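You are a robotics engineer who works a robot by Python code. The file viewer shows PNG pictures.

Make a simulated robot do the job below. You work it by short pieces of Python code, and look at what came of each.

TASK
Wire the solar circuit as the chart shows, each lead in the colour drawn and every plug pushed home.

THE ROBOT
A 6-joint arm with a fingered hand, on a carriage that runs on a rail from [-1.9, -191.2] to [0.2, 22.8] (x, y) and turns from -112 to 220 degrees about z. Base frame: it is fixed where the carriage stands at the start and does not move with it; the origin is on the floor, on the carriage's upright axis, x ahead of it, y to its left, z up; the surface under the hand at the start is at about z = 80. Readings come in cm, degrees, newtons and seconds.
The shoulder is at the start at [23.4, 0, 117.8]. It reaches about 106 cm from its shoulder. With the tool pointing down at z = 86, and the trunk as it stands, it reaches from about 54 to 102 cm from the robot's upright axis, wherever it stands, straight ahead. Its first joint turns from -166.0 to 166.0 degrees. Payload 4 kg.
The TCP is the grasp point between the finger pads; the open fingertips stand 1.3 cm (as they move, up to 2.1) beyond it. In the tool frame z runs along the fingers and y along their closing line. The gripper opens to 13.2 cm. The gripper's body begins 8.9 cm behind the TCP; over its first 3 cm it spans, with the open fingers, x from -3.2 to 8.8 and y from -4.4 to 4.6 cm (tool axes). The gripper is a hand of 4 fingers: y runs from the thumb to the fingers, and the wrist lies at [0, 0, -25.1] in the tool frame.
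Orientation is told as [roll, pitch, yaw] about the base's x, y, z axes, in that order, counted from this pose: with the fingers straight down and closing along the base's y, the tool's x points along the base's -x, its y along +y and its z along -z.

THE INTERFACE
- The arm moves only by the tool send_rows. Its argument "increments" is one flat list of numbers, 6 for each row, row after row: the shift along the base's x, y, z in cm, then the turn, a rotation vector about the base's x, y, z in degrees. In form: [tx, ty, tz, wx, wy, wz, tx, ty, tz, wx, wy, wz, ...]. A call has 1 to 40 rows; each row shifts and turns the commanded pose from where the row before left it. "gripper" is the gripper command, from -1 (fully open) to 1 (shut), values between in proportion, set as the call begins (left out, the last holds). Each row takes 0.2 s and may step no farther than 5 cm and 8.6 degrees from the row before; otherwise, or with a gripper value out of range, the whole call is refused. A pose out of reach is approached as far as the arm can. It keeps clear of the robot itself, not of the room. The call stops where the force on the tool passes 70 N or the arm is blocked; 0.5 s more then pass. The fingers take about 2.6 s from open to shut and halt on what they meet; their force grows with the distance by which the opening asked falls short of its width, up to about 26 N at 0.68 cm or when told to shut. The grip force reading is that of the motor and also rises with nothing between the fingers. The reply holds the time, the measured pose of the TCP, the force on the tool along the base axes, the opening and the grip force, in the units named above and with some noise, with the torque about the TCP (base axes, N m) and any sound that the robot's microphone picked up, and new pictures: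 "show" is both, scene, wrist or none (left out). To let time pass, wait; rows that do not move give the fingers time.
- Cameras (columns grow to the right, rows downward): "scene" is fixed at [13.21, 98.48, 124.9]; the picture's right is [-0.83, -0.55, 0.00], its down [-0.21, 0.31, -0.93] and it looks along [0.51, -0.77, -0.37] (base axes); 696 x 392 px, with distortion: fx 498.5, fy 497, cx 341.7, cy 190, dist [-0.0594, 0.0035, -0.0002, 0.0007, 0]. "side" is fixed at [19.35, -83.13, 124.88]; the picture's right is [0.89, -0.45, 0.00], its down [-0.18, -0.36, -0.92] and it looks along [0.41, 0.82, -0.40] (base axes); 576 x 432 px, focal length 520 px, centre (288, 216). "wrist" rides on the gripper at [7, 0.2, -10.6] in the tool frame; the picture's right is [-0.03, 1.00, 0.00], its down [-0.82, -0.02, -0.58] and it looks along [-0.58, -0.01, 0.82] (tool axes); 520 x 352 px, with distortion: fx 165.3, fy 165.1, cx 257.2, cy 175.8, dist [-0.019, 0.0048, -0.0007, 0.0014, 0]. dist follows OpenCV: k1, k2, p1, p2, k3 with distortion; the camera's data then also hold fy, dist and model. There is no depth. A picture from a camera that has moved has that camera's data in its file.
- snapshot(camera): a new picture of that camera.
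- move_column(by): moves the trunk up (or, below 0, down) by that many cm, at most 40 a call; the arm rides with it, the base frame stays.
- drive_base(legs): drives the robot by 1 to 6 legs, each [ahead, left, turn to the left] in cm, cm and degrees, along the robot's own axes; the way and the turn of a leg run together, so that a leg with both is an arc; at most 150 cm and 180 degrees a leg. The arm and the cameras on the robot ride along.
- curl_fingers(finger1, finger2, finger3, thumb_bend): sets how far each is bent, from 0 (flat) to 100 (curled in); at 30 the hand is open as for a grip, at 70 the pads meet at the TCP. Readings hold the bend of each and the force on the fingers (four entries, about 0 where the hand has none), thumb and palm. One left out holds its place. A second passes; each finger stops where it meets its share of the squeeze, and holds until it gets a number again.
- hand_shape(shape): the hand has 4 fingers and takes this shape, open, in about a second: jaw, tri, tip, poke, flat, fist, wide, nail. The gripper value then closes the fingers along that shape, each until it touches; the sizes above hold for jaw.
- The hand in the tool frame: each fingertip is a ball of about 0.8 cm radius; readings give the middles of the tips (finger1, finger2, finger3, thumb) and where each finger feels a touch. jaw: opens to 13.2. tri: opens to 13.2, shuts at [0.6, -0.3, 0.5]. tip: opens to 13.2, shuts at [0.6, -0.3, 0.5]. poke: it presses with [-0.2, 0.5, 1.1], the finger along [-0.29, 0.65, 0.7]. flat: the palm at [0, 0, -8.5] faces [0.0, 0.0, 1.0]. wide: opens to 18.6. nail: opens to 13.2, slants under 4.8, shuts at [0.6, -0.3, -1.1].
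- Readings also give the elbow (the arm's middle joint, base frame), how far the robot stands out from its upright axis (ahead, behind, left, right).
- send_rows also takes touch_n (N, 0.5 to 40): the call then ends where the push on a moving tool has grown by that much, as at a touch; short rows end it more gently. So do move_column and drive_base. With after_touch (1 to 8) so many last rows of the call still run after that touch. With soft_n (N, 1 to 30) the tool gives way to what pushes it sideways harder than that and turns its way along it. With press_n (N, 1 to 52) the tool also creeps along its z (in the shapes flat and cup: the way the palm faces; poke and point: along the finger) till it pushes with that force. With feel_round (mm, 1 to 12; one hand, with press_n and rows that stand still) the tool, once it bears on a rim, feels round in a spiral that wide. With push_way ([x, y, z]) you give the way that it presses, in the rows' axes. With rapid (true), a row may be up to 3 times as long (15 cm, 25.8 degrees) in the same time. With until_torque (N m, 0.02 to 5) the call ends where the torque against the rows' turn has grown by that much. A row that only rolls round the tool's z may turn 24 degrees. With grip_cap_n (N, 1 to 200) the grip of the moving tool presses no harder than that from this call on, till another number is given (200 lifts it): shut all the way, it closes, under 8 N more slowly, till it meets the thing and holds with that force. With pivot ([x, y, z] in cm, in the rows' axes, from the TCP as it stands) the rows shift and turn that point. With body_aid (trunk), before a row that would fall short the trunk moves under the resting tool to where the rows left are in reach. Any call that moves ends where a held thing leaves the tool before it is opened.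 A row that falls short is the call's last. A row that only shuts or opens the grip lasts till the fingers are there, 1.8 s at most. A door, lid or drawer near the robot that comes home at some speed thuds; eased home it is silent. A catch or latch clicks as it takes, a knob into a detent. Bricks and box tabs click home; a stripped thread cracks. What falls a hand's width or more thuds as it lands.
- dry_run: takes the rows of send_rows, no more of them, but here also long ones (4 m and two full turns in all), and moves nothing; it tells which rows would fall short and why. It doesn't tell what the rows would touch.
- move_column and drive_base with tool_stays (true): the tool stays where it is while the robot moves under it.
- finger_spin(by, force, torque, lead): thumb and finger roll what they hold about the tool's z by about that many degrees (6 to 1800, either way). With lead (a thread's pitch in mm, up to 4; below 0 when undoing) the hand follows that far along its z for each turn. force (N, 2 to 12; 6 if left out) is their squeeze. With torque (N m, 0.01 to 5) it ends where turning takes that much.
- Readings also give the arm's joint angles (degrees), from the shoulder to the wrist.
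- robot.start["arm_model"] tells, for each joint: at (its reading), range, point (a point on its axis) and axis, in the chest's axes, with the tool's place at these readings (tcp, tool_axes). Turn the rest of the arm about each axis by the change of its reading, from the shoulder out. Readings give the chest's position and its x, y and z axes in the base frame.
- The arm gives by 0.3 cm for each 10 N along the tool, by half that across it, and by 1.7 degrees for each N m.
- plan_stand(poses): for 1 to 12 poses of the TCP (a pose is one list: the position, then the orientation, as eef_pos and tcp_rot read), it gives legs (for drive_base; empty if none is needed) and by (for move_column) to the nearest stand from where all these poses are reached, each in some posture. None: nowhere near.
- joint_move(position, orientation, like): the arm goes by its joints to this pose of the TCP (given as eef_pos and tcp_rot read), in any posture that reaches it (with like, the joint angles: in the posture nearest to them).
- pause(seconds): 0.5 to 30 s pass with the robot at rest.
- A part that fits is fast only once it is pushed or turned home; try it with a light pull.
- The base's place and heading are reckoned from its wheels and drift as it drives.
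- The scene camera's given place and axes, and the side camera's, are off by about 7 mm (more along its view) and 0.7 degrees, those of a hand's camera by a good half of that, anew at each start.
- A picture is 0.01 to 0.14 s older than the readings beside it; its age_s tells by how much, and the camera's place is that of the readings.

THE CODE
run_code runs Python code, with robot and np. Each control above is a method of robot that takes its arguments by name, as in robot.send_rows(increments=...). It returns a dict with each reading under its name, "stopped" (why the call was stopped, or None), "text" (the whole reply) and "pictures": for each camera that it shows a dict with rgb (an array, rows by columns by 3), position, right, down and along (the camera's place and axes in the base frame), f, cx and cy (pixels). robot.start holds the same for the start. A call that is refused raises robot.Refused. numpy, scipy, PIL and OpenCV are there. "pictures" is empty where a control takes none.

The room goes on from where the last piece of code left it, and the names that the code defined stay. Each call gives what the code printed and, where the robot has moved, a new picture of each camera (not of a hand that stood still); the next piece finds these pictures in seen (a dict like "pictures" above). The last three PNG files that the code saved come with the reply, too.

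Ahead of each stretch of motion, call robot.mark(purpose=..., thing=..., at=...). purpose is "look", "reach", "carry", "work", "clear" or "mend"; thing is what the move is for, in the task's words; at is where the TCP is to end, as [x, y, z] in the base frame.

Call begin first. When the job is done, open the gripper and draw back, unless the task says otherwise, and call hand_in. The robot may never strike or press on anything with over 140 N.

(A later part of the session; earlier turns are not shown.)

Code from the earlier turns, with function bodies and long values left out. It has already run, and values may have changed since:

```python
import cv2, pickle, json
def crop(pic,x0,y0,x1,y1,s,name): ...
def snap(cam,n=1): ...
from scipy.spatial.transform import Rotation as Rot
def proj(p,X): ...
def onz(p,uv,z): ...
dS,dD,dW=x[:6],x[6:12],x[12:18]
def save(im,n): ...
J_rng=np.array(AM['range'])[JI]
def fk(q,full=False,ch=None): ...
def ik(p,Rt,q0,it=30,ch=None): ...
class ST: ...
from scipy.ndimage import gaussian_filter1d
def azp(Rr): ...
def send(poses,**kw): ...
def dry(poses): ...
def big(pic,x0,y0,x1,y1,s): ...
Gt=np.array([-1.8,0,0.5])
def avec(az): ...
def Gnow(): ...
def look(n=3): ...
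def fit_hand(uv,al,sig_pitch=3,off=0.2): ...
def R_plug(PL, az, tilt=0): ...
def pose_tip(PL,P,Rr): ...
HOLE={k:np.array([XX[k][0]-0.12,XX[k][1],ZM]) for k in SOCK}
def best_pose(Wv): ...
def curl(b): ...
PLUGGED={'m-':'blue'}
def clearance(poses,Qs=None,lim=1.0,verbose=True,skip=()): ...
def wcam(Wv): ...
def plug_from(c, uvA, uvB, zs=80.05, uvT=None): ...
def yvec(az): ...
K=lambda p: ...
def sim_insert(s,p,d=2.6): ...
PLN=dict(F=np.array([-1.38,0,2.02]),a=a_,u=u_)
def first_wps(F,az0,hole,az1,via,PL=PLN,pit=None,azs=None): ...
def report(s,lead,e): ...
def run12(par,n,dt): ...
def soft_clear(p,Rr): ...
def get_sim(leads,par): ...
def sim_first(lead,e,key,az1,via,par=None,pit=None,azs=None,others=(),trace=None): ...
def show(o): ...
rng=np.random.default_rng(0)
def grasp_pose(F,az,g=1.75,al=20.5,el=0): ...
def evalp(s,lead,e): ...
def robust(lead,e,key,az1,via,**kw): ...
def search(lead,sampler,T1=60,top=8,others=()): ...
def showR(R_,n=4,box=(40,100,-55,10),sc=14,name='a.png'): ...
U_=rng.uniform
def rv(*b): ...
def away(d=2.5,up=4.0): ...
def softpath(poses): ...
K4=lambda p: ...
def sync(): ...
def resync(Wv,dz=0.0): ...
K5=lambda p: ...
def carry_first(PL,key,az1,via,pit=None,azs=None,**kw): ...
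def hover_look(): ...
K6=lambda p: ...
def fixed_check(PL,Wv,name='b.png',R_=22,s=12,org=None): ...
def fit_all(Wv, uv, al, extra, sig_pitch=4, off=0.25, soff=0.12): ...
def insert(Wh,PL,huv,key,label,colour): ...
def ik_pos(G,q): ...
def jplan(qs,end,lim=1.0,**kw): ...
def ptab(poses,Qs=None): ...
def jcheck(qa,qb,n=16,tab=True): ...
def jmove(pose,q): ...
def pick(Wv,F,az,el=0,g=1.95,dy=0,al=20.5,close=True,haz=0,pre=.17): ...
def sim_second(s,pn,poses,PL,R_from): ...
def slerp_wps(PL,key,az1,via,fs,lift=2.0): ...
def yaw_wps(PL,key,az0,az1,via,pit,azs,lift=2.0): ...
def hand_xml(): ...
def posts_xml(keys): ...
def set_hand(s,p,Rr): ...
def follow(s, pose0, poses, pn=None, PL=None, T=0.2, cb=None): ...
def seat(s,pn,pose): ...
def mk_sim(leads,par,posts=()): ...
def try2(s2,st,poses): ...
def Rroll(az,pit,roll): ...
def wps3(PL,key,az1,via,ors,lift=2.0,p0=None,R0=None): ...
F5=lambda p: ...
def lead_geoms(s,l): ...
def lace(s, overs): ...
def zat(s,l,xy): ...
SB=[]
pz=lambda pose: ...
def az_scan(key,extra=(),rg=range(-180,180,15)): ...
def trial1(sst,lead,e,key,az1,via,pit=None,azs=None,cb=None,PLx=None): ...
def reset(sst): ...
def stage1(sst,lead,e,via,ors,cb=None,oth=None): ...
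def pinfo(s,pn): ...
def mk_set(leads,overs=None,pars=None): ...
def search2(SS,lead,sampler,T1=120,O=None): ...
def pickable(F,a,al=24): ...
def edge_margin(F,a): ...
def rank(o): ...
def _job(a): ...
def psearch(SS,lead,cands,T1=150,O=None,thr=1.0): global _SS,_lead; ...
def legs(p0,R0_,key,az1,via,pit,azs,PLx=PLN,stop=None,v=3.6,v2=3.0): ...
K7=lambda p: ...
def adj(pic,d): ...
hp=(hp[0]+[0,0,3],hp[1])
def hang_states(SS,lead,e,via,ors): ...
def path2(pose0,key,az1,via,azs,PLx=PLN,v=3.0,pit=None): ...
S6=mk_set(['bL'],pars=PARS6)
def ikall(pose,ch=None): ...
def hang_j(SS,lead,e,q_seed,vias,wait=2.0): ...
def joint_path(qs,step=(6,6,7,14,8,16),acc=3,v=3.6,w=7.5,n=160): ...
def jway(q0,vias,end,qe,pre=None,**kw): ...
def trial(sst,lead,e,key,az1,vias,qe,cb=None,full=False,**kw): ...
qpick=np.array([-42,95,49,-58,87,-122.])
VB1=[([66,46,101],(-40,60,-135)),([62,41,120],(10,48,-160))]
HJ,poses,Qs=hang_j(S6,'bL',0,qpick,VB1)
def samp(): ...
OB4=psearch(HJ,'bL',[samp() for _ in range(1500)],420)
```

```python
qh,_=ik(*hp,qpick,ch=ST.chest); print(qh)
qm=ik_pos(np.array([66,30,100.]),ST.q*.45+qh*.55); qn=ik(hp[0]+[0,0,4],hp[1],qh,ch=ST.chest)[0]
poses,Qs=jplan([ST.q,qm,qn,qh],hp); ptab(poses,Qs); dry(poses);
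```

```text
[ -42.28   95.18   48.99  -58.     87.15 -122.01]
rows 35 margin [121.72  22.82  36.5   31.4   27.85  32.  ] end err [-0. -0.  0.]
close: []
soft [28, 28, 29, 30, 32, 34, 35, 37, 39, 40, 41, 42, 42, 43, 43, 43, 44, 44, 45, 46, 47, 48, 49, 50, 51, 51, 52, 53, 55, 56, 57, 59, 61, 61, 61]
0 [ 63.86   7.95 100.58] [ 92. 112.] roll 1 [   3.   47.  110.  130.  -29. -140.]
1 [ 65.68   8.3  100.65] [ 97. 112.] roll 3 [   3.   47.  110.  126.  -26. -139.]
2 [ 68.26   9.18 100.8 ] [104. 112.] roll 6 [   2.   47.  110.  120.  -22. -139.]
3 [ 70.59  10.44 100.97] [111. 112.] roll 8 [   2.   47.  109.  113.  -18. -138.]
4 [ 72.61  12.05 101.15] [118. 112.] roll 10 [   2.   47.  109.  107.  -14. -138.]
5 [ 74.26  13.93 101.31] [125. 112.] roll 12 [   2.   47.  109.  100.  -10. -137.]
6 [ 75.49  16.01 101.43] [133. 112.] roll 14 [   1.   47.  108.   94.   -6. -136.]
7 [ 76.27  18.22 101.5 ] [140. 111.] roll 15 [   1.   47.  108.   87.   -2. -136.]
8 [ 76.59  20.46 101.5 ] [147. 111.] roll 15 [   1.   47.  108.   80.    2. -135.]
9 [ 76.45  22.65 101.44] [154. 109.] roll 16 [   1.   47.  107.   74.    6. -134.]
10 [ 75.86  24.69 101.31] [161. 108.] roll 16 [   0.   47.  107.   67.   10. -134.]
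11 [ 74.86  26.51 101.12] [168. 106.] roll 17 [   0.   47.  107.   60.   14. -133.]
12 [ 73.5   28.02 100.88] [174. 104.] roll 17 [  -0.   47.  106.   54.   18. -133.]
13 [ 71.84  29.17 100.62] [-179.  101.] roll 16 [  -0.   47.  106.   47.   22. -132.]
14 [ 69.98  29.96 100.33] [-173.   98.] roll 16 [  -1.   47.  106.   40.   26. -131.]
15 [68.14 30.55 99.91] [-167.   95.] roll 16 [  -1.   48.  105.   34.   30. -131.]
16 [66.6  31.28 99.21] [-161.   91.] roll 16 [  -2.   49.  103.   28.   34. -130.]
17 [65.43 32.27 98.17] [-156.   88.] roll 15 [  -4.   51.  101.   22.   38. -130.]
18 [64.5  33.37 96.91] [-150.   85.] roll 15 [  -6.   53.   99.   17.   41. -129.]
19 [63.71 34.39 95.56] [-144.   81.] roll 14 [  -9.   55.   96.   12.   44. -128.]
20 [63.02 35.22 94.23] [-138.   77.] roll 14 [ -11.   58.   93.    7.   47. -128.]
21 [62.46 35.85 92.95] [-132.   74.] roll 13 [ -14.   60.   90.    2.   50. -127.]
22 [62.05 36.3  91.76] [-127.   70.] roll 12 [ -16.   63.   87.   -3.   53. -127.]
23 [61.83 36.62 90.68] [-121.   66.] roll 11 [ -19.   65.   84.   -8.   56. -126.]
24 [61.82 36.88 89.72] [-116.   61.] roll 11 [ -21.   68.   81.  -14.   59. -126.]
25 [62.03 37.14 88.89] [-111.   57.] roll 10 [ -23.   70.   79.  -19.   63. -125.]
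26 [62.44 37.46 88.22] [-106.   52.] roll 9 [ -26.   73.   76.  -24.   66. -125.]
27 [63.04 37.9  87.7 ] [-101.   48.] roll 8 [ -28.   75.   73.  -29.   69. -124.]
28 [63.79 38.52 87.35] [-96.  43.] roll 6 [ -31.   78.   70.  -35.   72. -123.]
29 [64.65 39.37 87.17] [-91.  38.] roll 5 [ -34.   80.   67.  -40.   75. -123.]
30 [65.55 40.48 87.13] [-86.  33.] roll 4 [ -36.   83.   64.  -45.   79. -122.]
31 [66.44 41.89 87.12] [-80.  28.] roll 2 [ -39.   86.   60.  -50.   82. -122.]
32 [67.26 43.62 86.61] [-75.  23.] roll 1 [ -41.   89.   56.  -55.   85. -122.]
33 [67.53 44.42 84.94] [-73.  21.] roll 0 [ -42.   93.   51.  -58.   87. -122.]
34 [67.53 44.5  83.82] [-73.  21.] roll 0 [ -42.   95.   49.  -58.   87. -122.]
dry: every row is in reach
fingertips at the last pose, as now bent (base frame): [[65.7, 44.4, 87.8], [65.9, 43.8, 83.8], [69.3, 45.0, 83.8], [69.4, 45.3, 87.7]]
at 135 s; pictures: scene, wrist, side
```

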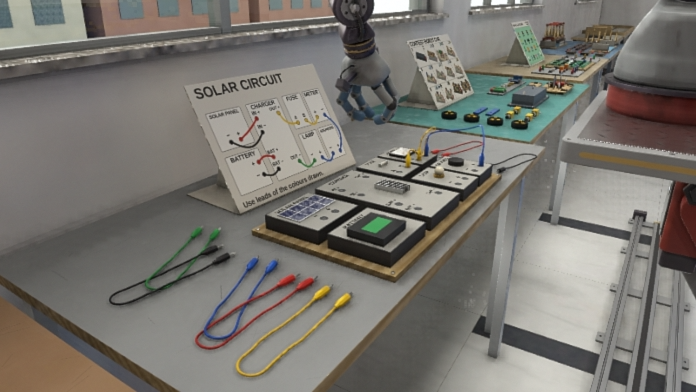

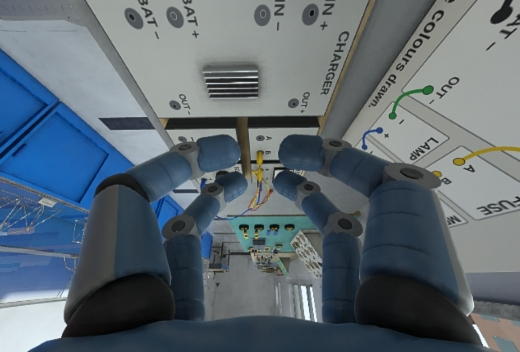

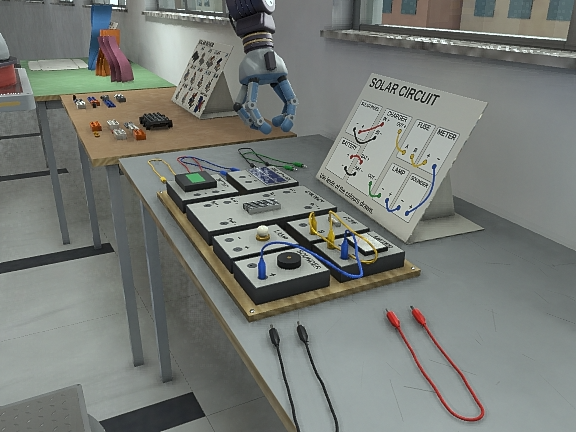

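```python
Gq=lambda q:(lambda pr:pr[0]+pr[1]@Gt)(fk(q,ch=ST.chest))
def ik_pos(G,q):
    q=np.array(q,float)
    for _ in range(30):
        p,Rr,P,Ax=fk(q,True,ST.chest); g=p+Rr@Gt; e=G-g
        if np.abs(e).max()<2e-3: break
        J=np.cross(Ax[:3],g-P[:3]).T; dq=np.degrees(np.linalg.solve(J.T@J+.5*np.eye(3),J.T@e)); q[:3]+=dq*min(1,15/np.abs(dq).max())
    return q
def densify(qs):
    out=[qs[0]]
    for a,b in zip(qs[:-1],qs[1:]):
        Ga,Gb=Gq(a),Gq(b); n=int(max(1,np.abs(b-a)[3:].max()/14,np.linalg.norm(Gb-Ga)/6))
        for k in range(1,n): f=k/n; out.append(ik_pos(Ga+(Gb-Ga)*f,np.r_[out[-1][:3],(a+(b-a)*f)[3:]]))
        out.append(b)
    return out
def jway(q0,vias,end,qe,pre=None,up=2.5,**kw):
    qs=[np.array(q0,float)]
    if pre is not None: qs.append(ik(*pre,qs[0],ch=ST.chest)[0])
    for G,w in vias: qs.append(ik_pos(np.array(G,float),np.r_[qs[-1][:3],w]))
    if end is not None:
        qe,_=ik(*end,qe,ch=ST.chest,it=60); qs+=[ik(end[0]+[0,0,up],end[1],qe,ch=ST.chest)[0],qe]
    return joint_path(densify(qs),**kw)
def jplan2(vias,end,qe,pre=None,lim=1.0,tab=False,**kw):
    q0=ik(ST.cp,ST.cR,ST.q,ch=ST.chest)[0] if abs(ST.q[4])>12 else ST.q
    poses,Qs=jway(q0,vias,end,qe,pre=pre,**kw)
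    if end is not None: poses[-1]=end
    print('rows',len(poses),'margin',np.minimum(Qs-J_rng[:,0],J_rng[:,1]-Qs).min(0).round(0),'q6 nearest 0: %.1f'%np.abs(Qs[:,4]).min(),'end',Qs[-1].round(0))
    clearance(poses,Qs,lim); softpath(poses)
    if tab: ptab(poses,Qs)
    return poses,Qs
poses,Qs=jplan2([([66.3,35,97],(ST.q*.3+qh*.7)[3:])],hp,qh,up=3,w=8.2,tab=True); r=dry(poses)
if 'every row' in r['text'] and np.abs(Qs[:,4]).min()>1:
    robot.mark(purpose='reach',thing='outer plug of the left blue lead',at=[float(x) for x in hp[0]])
    r=send(poses); Wv=look(); crop(Wv,225,135,305,225,12,'a.png')
```

```text
rows 32 margin [122.  23.  25.  31.  28.  32.] q6 nearest 0: 1.6 end [ -42.   95.   49.  -58.   87. -122.]
close: []
soft [28, 29, 30, 31, 32, 33, 34, 35, 36, 37, 38, 39, 40, 40, 41, 42, 44, 45, 47, 48, 50, 51, 52, 54, 55, 56, 58, 59, 60, 61, 61, 61]
0 [ 63.1    8.41 100.65] [ 93. 112.] roll 0 [   2.   46.  111.  131.  -29. -140.]
1 [ 63.35   9.17 100.55] [ 98. 112.] roll 1 [   2.   45.  113.  126.  -27. -140.]
2 [ 63.63  10.55 100.36] [106. 111.] roll 2 [   1.   45.  116.  119.  -22. -139.]
3 [ 63.88  12.07 100.14] [114. 109.] roll 3 [   1.   44.  118.  112.  -18. -138.]
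4 [64.1  13.68 99.92] [121. 108.] roll 5 [   1.   43.  120.  104.  -13. -137.]
5 [64.32 15.33 99.69] [129. 106.] roll 6 [   2.   43.  121.   96.   -8. -137.]
6 [64.52 17.02 99.46] [136. 104.] roll 8 [   2.   43.  122.   88.   -3. -136.]
7 [64.72 18.71 99.24] [143. 102.] roll 10 [   3.   43.  122.   81.    2. -135.]
8 [64.91 20.4  99.03] [150. 100.] roll 12 [   3.   43.  121.   73.    7. -134.]
9 [65.09 22.05 98.83] [157.  98.] roll 14 [   4.   44.  119.   65.   11. -134.]
10 [65.24 23.65 98.63] [165.  96.] roll 15 [   4.   45.  117.   57.   16. -133.]
11 [65.37 25.19 98.43] [172.  95.] roll 16 [   3.   46.  114.   50.   21. -132.]
12 [65.48 26.65 98.24] [180.  93.] roll 17 [   3.   47.  111.   43.   25. -132.]
13 [65.57 28.03 98.04] [-173.   92.] roll 17 [   1.   49.  108.   36.   29. -131.]
14 [65.64 29.34 97.84] [-165.   90.] roll 16 [  -0.   50.  105.   30.   33. -130.]
15 [65.7  30.57 97.64] [-158.   88.] roll 15 [  -2.   51.  101.   23.   37. -130.]
16 [65.77 31.75 97.43] [-151.   86.] roll 14 [  -4.   52.   98.   17.   41. -129.]
17 [65.84 32.88 97.21] [-144.   83.] roll 13 [  -7.   54.   95.   11.   44. -129.]
18 [65.93 33.96 96.92] [-138.   80.] roll 11 [ -10.   55.   91.    6.   48. -128.]
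19 [66.04 34.96 96.48] [-131.   76.] roll 10 [ -12.   57.   88.   -0.   51. -127.]
20 [66.16 35.9  95.78] [-125.   72.] roll 9 [ -15.   59.   85.   -6.   55. -127.]
21 [66.28 36.78 94.9 ] [-119.   68.] roll 7 [ -18.   62.   81.  -11.   58. -126.]
22 [66.41 37.62 93.92] [-113.   63.] roll 6 [ -21.   65.   78.  -17.   62. -126.]
23 [66.55 38.47 92.94] [-108.   58.] roll 5 [ -24.   68.   75.  -22.   65. -125.]
24 [66.71 39.32 91.98] [-102.   53.] roll 4 [ -27.   71.   72.  -28.   68. -124.]
25 [66.87 40.17 91.02] [-97.  47.] roll 3 [ -30.   74.   69.  -33.   72. -124.]
26 [67.04 41.05 90.07] [-91.  42.] roll 2 [ -33.   77.   66.  -39.   75. -123.]
27 [67.22 41.95 89.12] [-86.  36.] roll 1 [ -36.   81.   63.  -44.   78. -123.]
28 [67.4  42.87 88.12] [-81.  30.] roll 1 [ -38.   85.   59.  -50.   81. -122.]
29 [67.55 43.92 86.68] [-76.  24.] roll 0 [ -41.   89.   55.  -55.   85. -122.]
30 [67.57 44.42 84.9 ] [-74.  21.] roll 0 [ -42.   93.   51.  -57.   87. -122.]
31 [67.53 44.5  83.82] [-73.  21.] roll 0 [ -42.   95.   49.  -58.   87. -122.]
dry: every row is in reach
fingertips at the last pose, as now bent (base frame): [[65.7, 44.3, 87.8], [65.9, 43.8, 83.7], [69.3, 44.9, 83.8], [69.4, 45.2, 87.7]]
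t 142.2 stop None pos [67.57, 44.35, 85.66] rot [1.1, 69.7, 108.1] F [0.6, -0.4, 0.0] w 2.27 g 0.1 ff [0.0, 0.0, 0.0, 0.0, 0.0, 0.0] q [-42.1, 95.2, 0.0, 49.3, -58.0, 87.1, -122.2]
   err [-0.01  0.   -0.02] [-0.31  0.31  0.07]
at 142 s; pictures: scene, wrist, side, a.png
```

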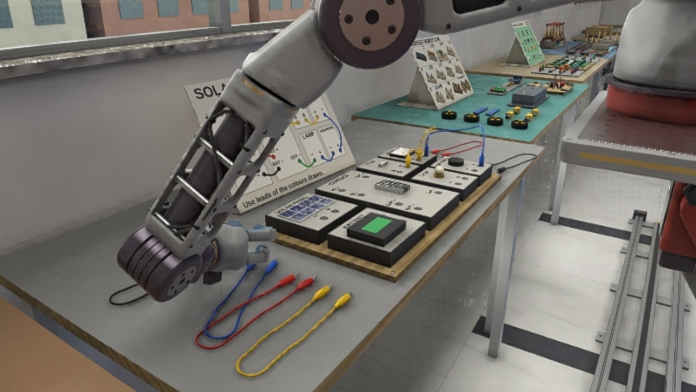

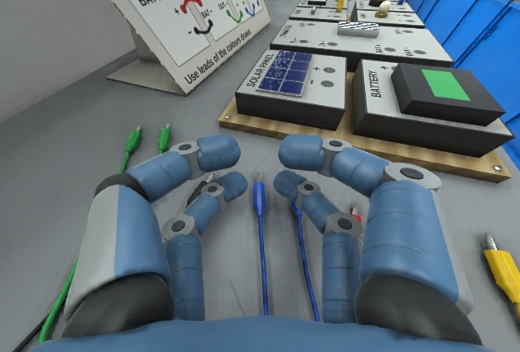

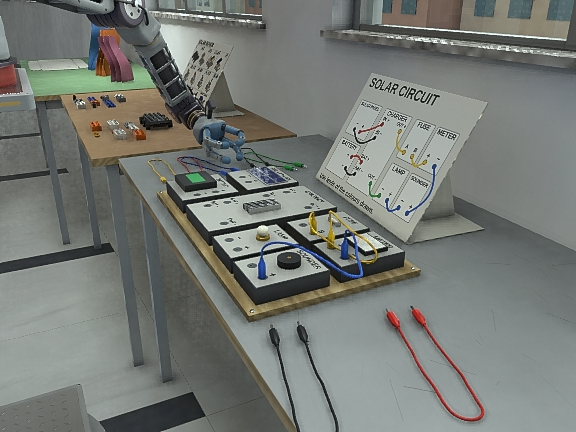

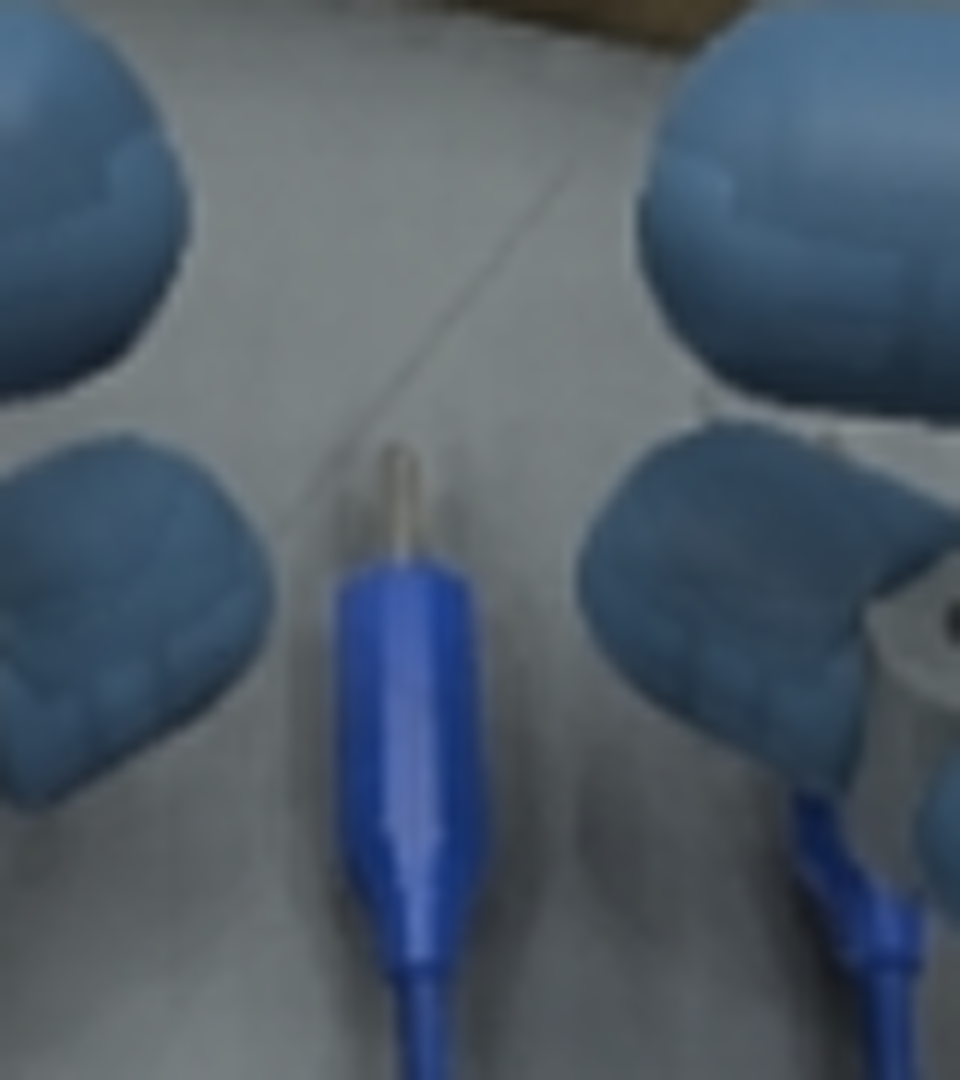

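```python
Fq,azq=plug_from(wcam(Wv),K4((404,562)),K4((420,968)),uvT=K4((398,442)))
nb=onz(wcam(Wv),K4((888,962)),80.85)[0]; print('neighbour',nb,(nb-Fq)@yvec(azq),(nb-Fq)@avec(azq))
robot.mark(purpose='reach',thing='outer plug of the left blue lead',at=[float(x) for x in grasp_pose(Fq,azq,g=1.95)[0]])
Wg=pick(Wv,Fq,azq,g=1.95,al=21)
resync(Wg,-0.12)
```

```text
pin 1.60 F [68.31 42.72 80.6 ] az -71.4 len 3.40
neighbour [63.91 44.91 80.85] 3.475259981822079 -3.4798658399295466
close: [(('dist', 'table'), (-0.06, 0)), (('tip', 'table'), (0.02, 0))]
t 145.4 stop None pos [67.8, 44.27, 82.97] rot [1.7, 69.0, 110.2] F [-0.9, 1.0, 1.7] w 2.32 g 0.9 ff [0.0, 1.6, 0.0, 0.1, 0.0, 0.1] q [-42.0, 99.0, 0.0, 45.1, -58.9, 86.1, -123.2]
   err [ 0.01 -0.09  0.96] [-0.2   0.57  0.07]
G [67.72 44.43 81.11] mean [0.05, 0.64, 1.14] [None, [-2.4, 4.18, -0.53], None, None]
NOT CLOSED
at 146 s; pictures: scene, wrist, side, a.png
```

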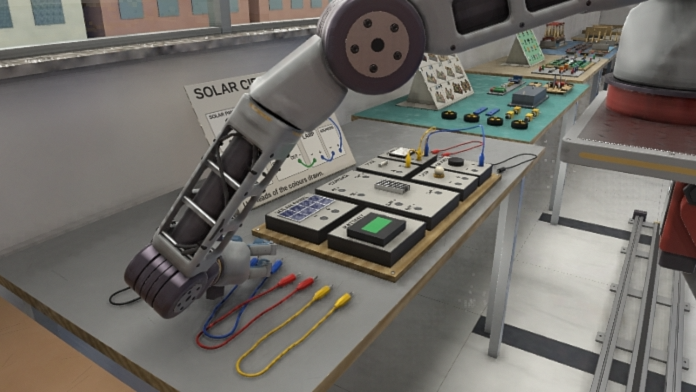

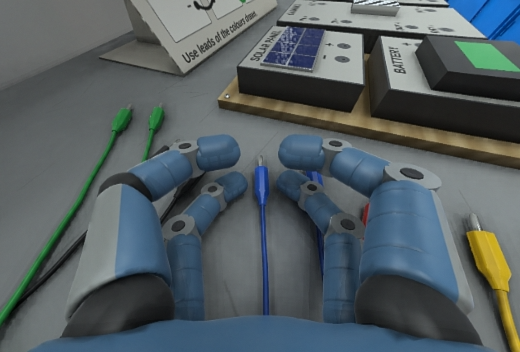

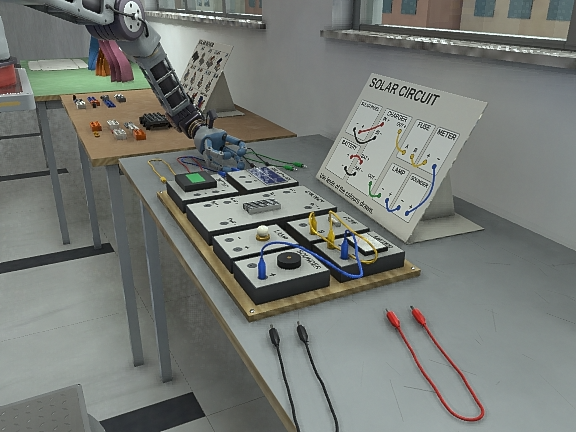

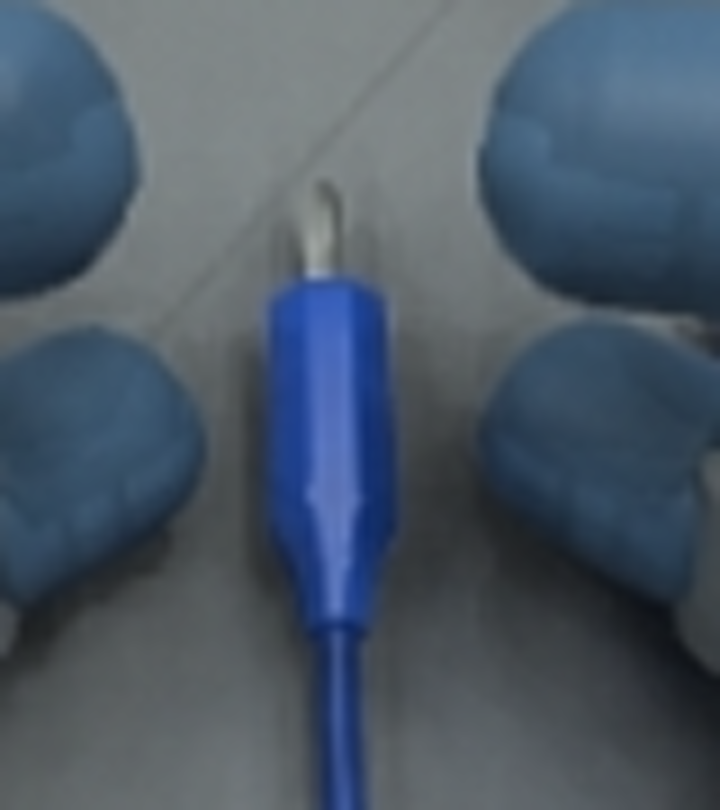

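```python
Wg=look(3); crop(Wg,230,140,380,300,6,'a.png'); S_=adj(snap('scene',3),dS); crop(S_,215,235,315,315,10,'s.png'); print(ST.tips,best_pose(Wg)[0]+ST.R@Gt)
```

```text
[[ 1.79  1.7  -1.34]
 [-1.82  2.13  0.51]
 [-1.75 -1.8   0.5 ]
 [ 1.87 -2.   -1.12]] [67.73 44.42 81.06]
at 146 s; pictures: a.png, s.png
```

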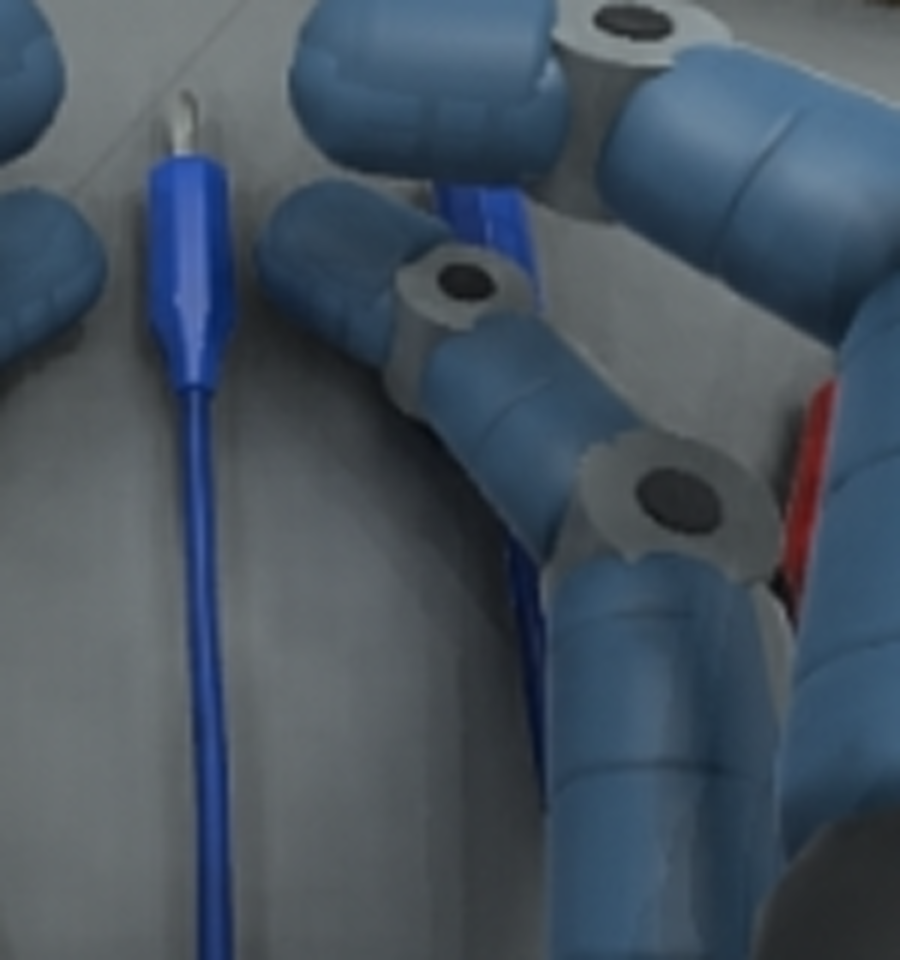

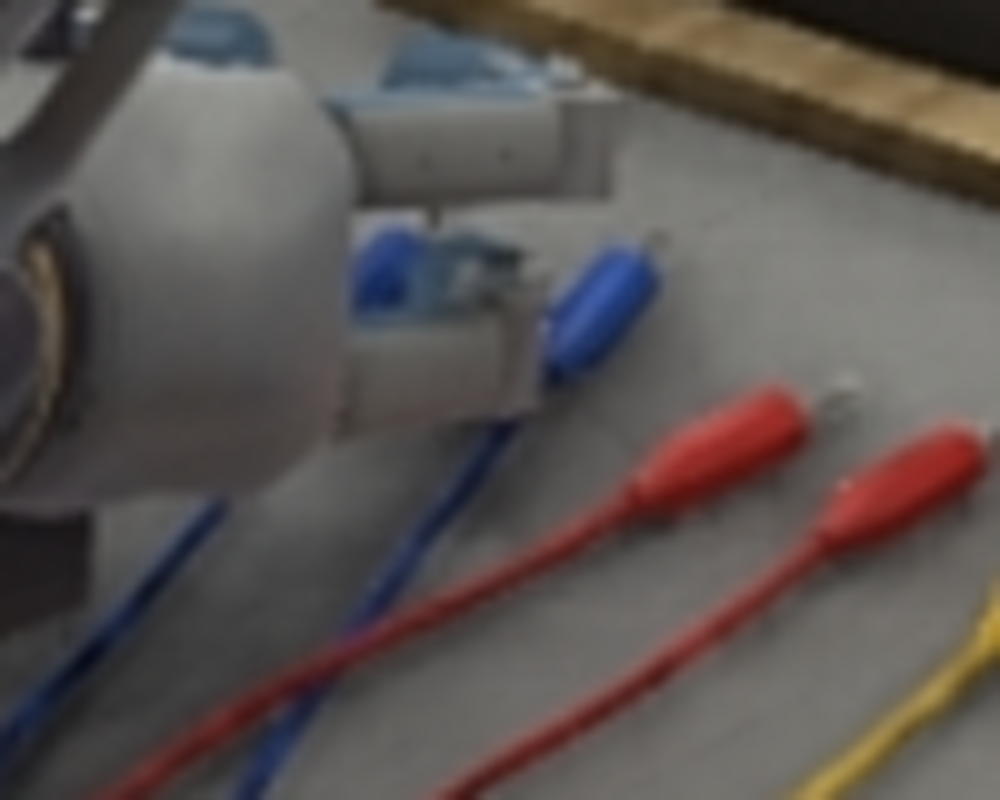

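```python
robot.mark(purpose='reach',thing='outer plug of the left blue lead',at=[float(x) for x in ST.p+[0.4,0.1,-.3]])
resync(Wg,-0.03); yv=ST.cR[:,1].copy(); p0=ST.cp.copy()
ps=[(p0-.3*yv+[0,0,-.05],ST.cR),(p0-.45*yv+[0,0,-.25],ST.cR),(p0-.45*yv+[0,0,-.45],ST.cR)]; ps+=[ps[-1]]*2
r=send(ps); tt=r.get('touch'); print(Gnow(),r.get('mean force'),tt,r['fingertips'])
Wa=look(2); ims=[big(Wa,225,135,305,225,9)]
if r['mean force'][2]<12:
    curl(75); Wg=look(2); ims.append(big(Wg,225,135,305,225,9))
save(np.hstack(ims),'a.png')
```

```text
t 147.3 stop None pos [68.28, 44.43, 82.58] rot [1.2, 69.3, 109.6] F [-2.2, 0.0, 10.0] w 2.29 g 4.8 ff [0.0, 3.2, 6.8, 0.1, 0.0, 0.1] q [-41.9, 100.5, 0.0, 41.8, -59.0, 87.1, -124.5]
   err [0.05 0.03 0.14] [-0.42  0.31 -0.07]
[68.21 44.59 80.72] [-0.96, 0.03, 9.55] [None, [-2.28, 1.73, 1.53], [-2.32, -1.6, 1.56], None] [[1.79, 1.7, -1.34], [-1.77, 1.82, 0.59], [-1.76, -1.78, 0.62], [1.87, -2.0, -1.12]]
curl 75 bend [70.0, 70.0, 67.0, 52.0] ff [0.0, 4.3, 11.4, 0.1, 0.1, 0.0] F [1.16, -0.33, 7.19] [[1.79, 1.7, -1.34], [-1.8, 0.99, 0.28], [-1.72, -1.3, 0.43], [1.87, -2.0, -1.12]] [None, [-1.95, 0.44, 0.28], [-2.13, -1.01, 0.92], None] None
at 149 s; pictures: scene, wrist, side, a.png
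```

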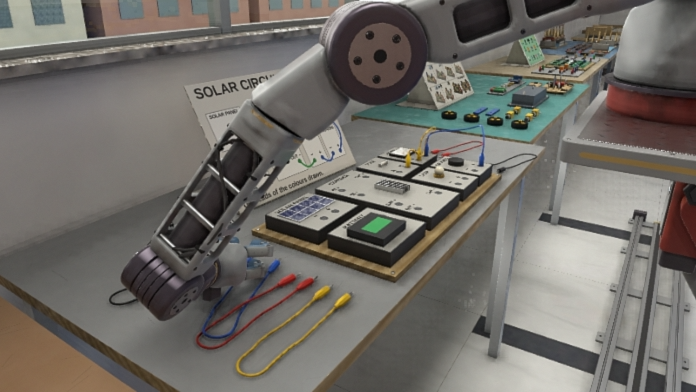

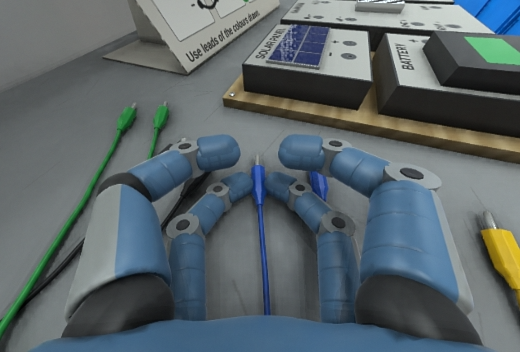

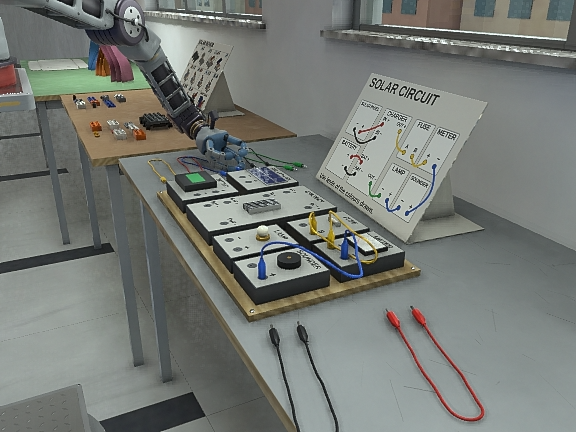

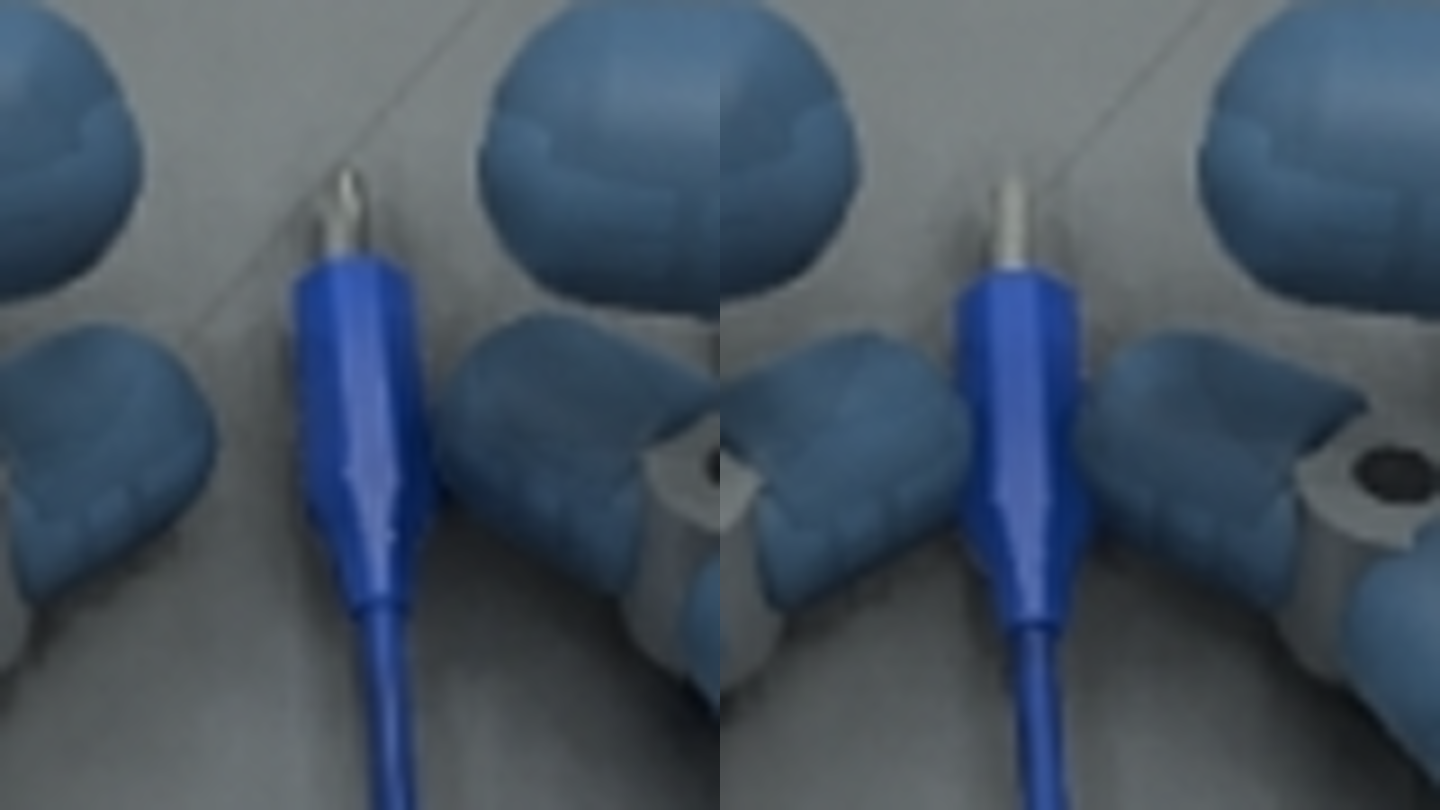

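```python
PL=fit_hand(K5([(1010,172),(1015,270),(1026,520),(1033,628)]),21)
for VB in (VB1,[([67,47,101],(-40,60,-135)),([64,45,114],(-8,50,-152)),([60,36,120],(10,46,-160))],[([68,46,101],(-40,60,-135)),([67,44,116],(-8,50,-152)),([60,34,119],(10,46,-160))]):
    H_,poses,Qs=hang_j(SB,'bL',0,qpick,VB,wait=1.5); print(VB,len(poses))
    for h in H_: print('   ',pinfo(h[0],'bL1'),'|',pinfo(h[0],'rL0'),'|',pinfo(h[0],'rL1'))
```

```text
F [-1.31 -0.3   2.11] pitch 22.6 yaw -2.0 g 1.78 tip [-0.69 -0.36  3.59] res [-0.04 -0.12 -0.01  0.37  0.2  -2.39 -0.15  0.69  0.04  0.53]
[([66, 46, 101], (-40, 60, -135)), ([62, 41, 120], (10, 48, -160))] 17
    bL1 [60.4 47.6 89. ] az -137 el -86 | rL0 [64.4 42.4 80.6] az -80 el 1 | rL1 [55.4 41.8 80.6] az -97 el 1
    bL1 [60.8 43.8 88.2] az -102 el -80 | rL0 [64.3 42.1 80.6] az -79 el 1 | rL1 [55.4 41.7 80.5] az -95 el 0
    bL1 [59.3 52.3 91. ] az 131 el -82 | rL0 [63.1 42.6 80.6] az -86 el 2 | rL1 [55.8 41.7 80.6] az -97 el 2
    bL1 [62.  43.9 88.6] az -92 el -81 | rL0 [65.  41.8 80.5] az -79 el 0 | rL1 [55.2 41.4 80.5] az -98 el 0
[([67, 47, 101], (-40, 60, -135)), ([64, 45, 114], (-8, 50, -152)), ([60, 36, 120], (10, 46, -160))] 17
    bL1 [58.7 50.  89.7] az 109 el -76 | rL0 [64.7 42.4 80.6] az -80 el 1 | rL1 [55.3 41.7 80.6] az -98 el 1
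    bL1 [59.  46.3 87.9] az 111 el -83 | rL0 [65.1 42.2 80.6] az -77 el 1 | rL1 [55.4 41.7 80.5] az -96 el 0
    bL1 [58.8 48.8 91.6] az 125 el -79 | rL0 [63.4 42.6 80.6] az -86 el 2 | rL1 [55.9 41.6 80.6] az -97 el 2
    bL1 [61.  46.1 88. ] az 83 el -83 | rL0 [64.9 41.8 80.5] az -81 el 0 | rL1 [55.2 41.6 80.5] az -100 el 0
[([68, 46, 101], (-40, 60, -135)), ([67, 44, 116], (-8, 50, -152)), ([60, 34, 119], (10, 46, -160))] 17
    bL1 [61.5 49.6 89.4] az 92 el -73 | rL0 [65.  42.4 80.6] az -79 el 1 | rL1 [55.3 41.8 80.6] az -99 el 1
    bL1 [60.7 48.1 87.8] az 94 el -76 | rL0 [65.6 42.2 80.6] az -76 el 1 | rL1 [55.4 41.7 80.5] az -96 el 0
    bL1 [61.3 45.9 90. ] az 105 el -83 | rL0 [63.6 42.5 80.6] az -86 el 2 | rL1 [55.8 41.6 80.6] az -98 el 2
    bL1 [61.4 48.2 88. ] az 91 el -76 | rL0 [66.  41.6 80.5] az -79 el 0 | rL1 [55.1 41.5 80.5] az -102 el 0
at 149 s; pictures: none, as the robot has not moved
```

```python
poses,Qs=jplan2(VB1,None,None,pre=(ST.cp+[0,0,2.2],ST.cR),v=3.2); r=dry(poses)
if 'every row' in r['text']:
    robot.mark(purpose='carry',thing='left blue lead, up and free of the red lead',at=[float(x) for x in poses[-1][0]])
    r=send(poses); print(r['fingertips'],r.get('touch'))
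    S_=adj(snap('scene',1),dS); D_=adj(snap('side',1),dD); crop(S_,150,40,400,360,4,'s.png'); crop(D_,130,0,370,220,4,'d.png')
```

```text
rows 17 margin [122.  18.  40. 105.  28.  12.] q6 nearest 0: 48.0 end [ -15.   26.  106.   10.   48. -160.]
close: [(('dist', 'table'), (0.57, 0)), (('tip', 'table'), (0.65, 0))]
soft [61, 61, 61, 61, 62, 62, 62, 62, 63, 62, 62, 62, 63, 63, 62, 62, 62]
dry: every row is in reach
fingertips at the last pose, as now bent (base frame): [[59.6, 37.6, 121.4], [61.0, 41.2, 120.3], [63.3, 40.8, 120.1], [63.3, 37.0, 121.1]]
t 152.4 stop None pos [61.61, 39.28, 120.46] rot [2.6, -6.9, 78.7] F [-0.4, 0.0, 0.1] w 2.31 g 6.2 ff [0.0, 5.9, 5.9, 0.0, 0.1, 0.1] q [-15.4, 25.7, 0.0, 105.4, 9.9, 48.5, -159.9]
   err [-0.05  0.1   0.19] [-0.19  0.34  0.07]
[[1.79, 1.7, -1.34], [-1.77, 0.91, 0.47], [-1.72, -1.3, 0.43], [1.87, -2.0, -1.12]] [None, [-1.96, 0.55, 0.41], [-1.75, -0.63, 0.39], None]
at 153 s; pictures: scene, wrist, side, s.png, d.png
```

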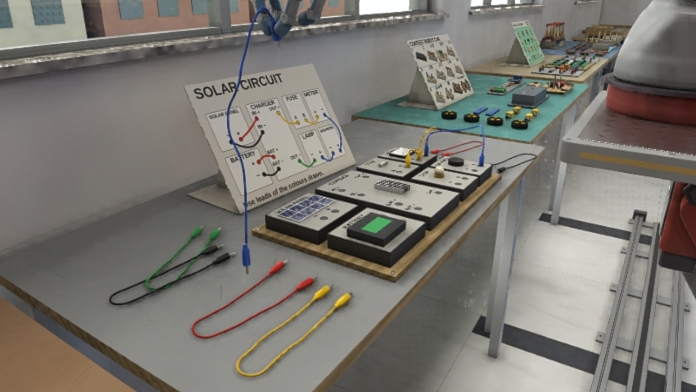

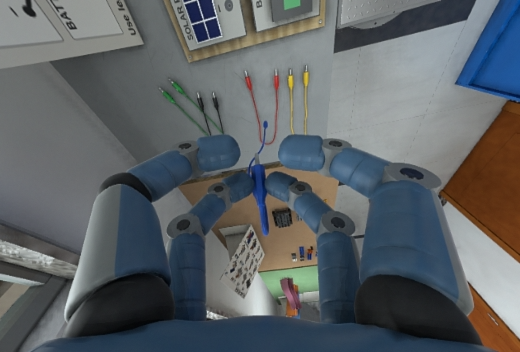

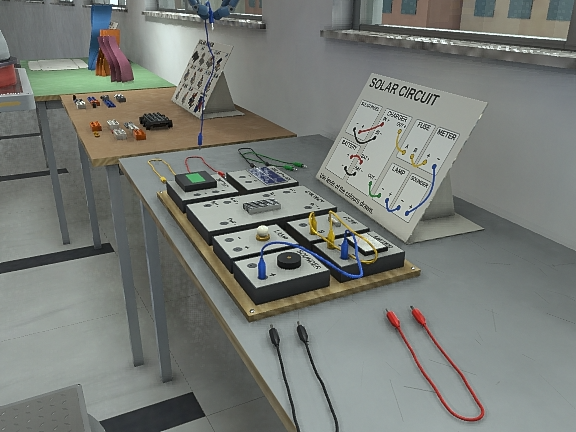

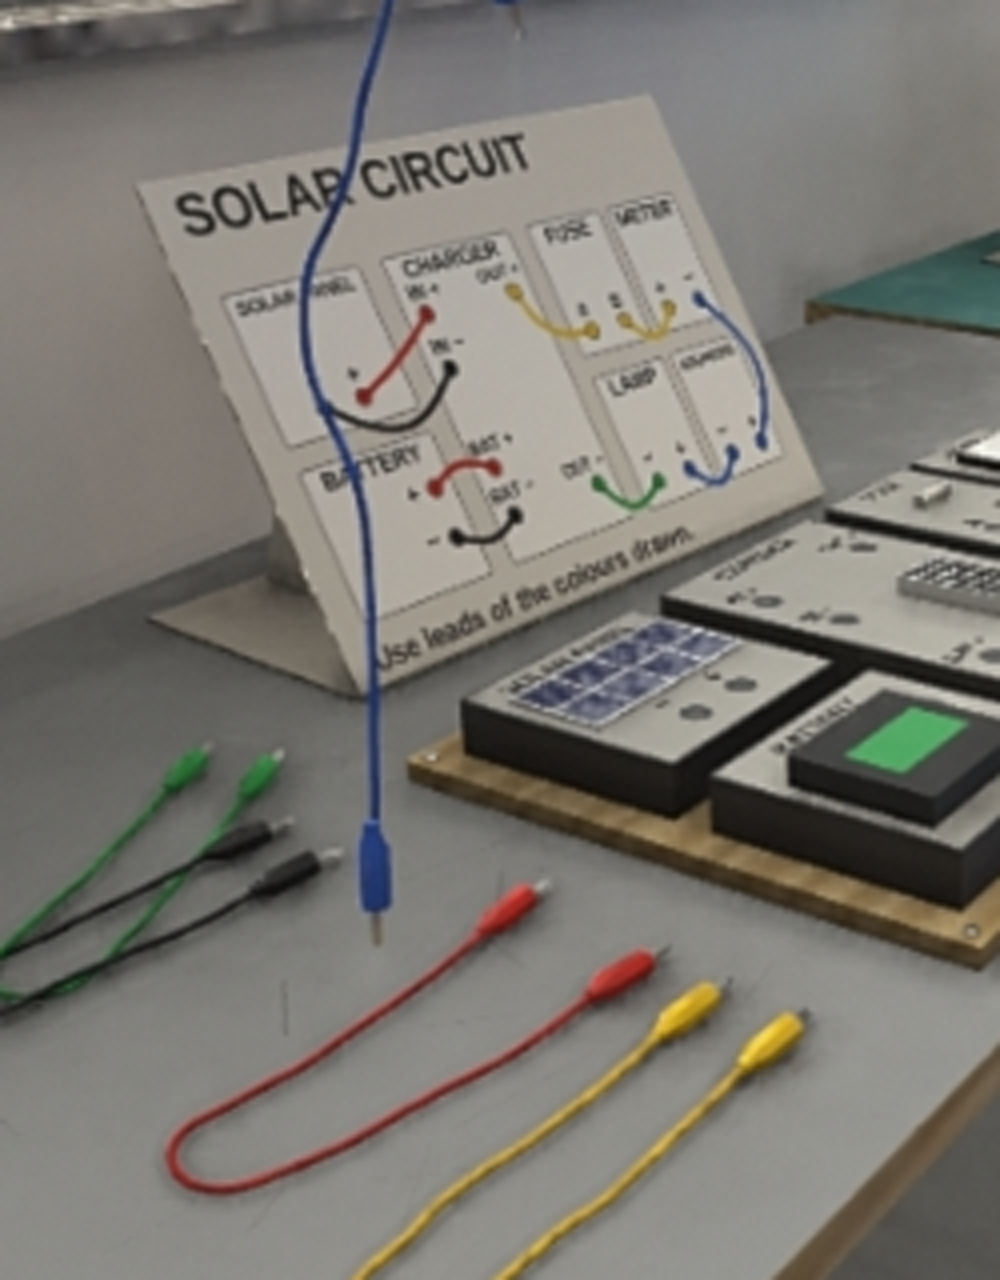

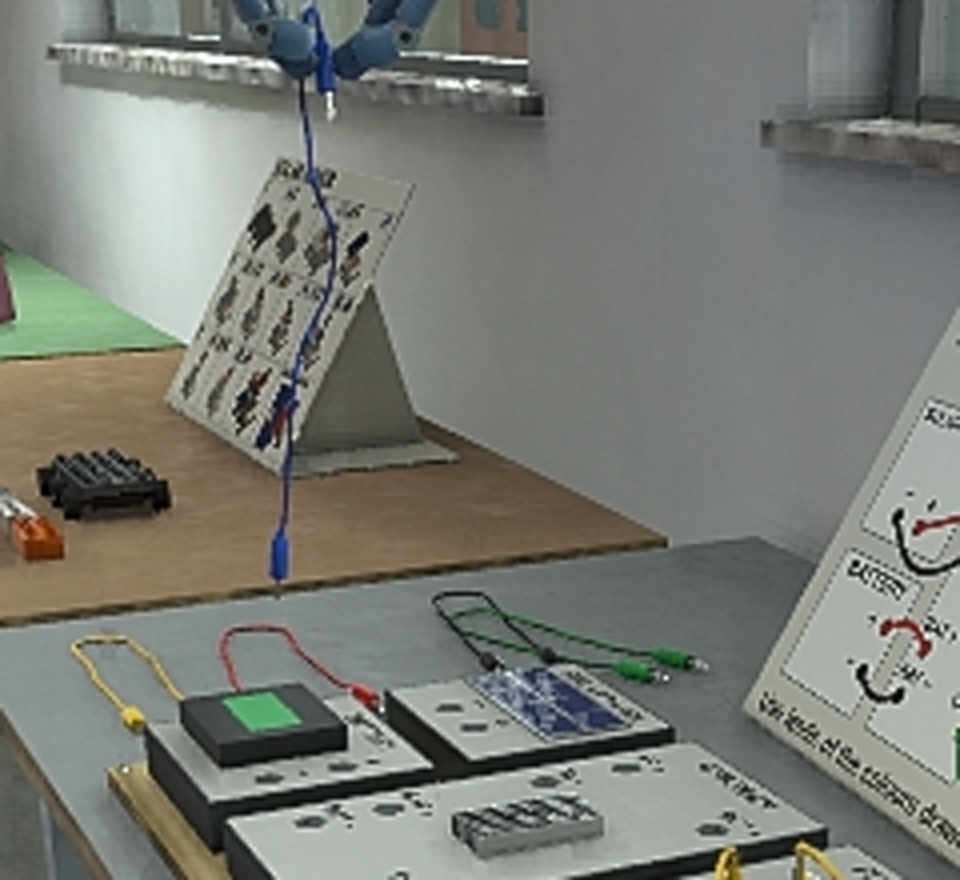

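```python
S_=adj(snap('scene',1),dS); D_=adj(snap('side',1),dD); print(S_['r']['time'])
HJ,poses,Qs=hang_j(S6,'bL',0,qpick,VB1,wait=1.0)
H2=[]
for s,st,po,q in HJ:
    s.set(st); dm=s.m.dof_damping.copy(); s.m.dof_damping[:]*=15; s.wait(4); s.m.dof_damping[:]=dm; s.wait(.2); H2.append((s,s.state(),po,q)); print(pinfo(s,'bL1'))
ims=[]
for c,box in ((S_,(190,0,320,290)),(D_,(150,0,280,290))):
    im=big(c,*box,4)
    for (s,*_),col in zip(H2,[(255,0,0),(0,255,0),(255,255,0),(255,0,255),(0,255,255),(255,128,0)]):
        uv=(proj(c,s.curve('bL'))-box[:2]+.5)*4; cv2.polylines(im,[uv.astype(np.int32)],False,col,1,cv2.LINE_AA)
    ims.append(im)
save(np.hstack(ims),'a.png')
```

```text
Traceback (most recent call last):
  File "code121", line 1, in <module>
    S_=adj(snap('scene',1),dS); D_=adj(snap('side',1),dD); print(S_['r']['time'])
                                                                 ~~~~~~~^^^^^^^^
KeyError: 'time'
at 156 s; pictures: none, as the robot has not moved
```

```python
S_=adj(snap('scene',1),dS); D_=adj(snap('side',1),dD)
HJ,poses,Qs=hang_j(S6,'bL',0,qpick,VB1,wait=1.0)
def settle(H_,T=5):
    out=[]
    for s,st,po,q in H_:
        s.set(st)
        for _ in range(int(T/.04)): s.wait(.04); s.d.qvel[:]*=.85
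        out.append((s,s.state(),po,q))
    return out
H2=settle(HJ)
for h in H2: print(pinfo(h[0],'bL1'))
ims=[]
for c,box in ((S_,(190,0,320,290)),(D_,(150,0,280,290))):
    im=big(c,*box,4)
    for (s,*_),col in zip(H2,[(255,0,0),(0,255,0),(255,255,0),(255,0,255),(0,255,255),(255,128,0)]):
        uv=(proj(c,s.curve('bL'))-box[:2]+.5)*4; cv2.polylines(im,[uv.astype(np.int32)],False,col,1,cv2.LINE_AA)
    ims.append(im)
save(np.hstack(ims),'a.png')
```

```text
bL1 [60.5 48.8 90.7] az -150 el -86
bL1 [61.4 48.7 88.9] az -170 el -89
bL1 [61.7 48.5 88.9] az -171 el -89
bL1 [61.8 48.3 87.9] az 168 el -90
bL1 [61.4 48.6 88.5] az -176 el -89
bL1 [62.1 48.2 88.3] az 146 el -90
at 158 s; pictures: a.png
```

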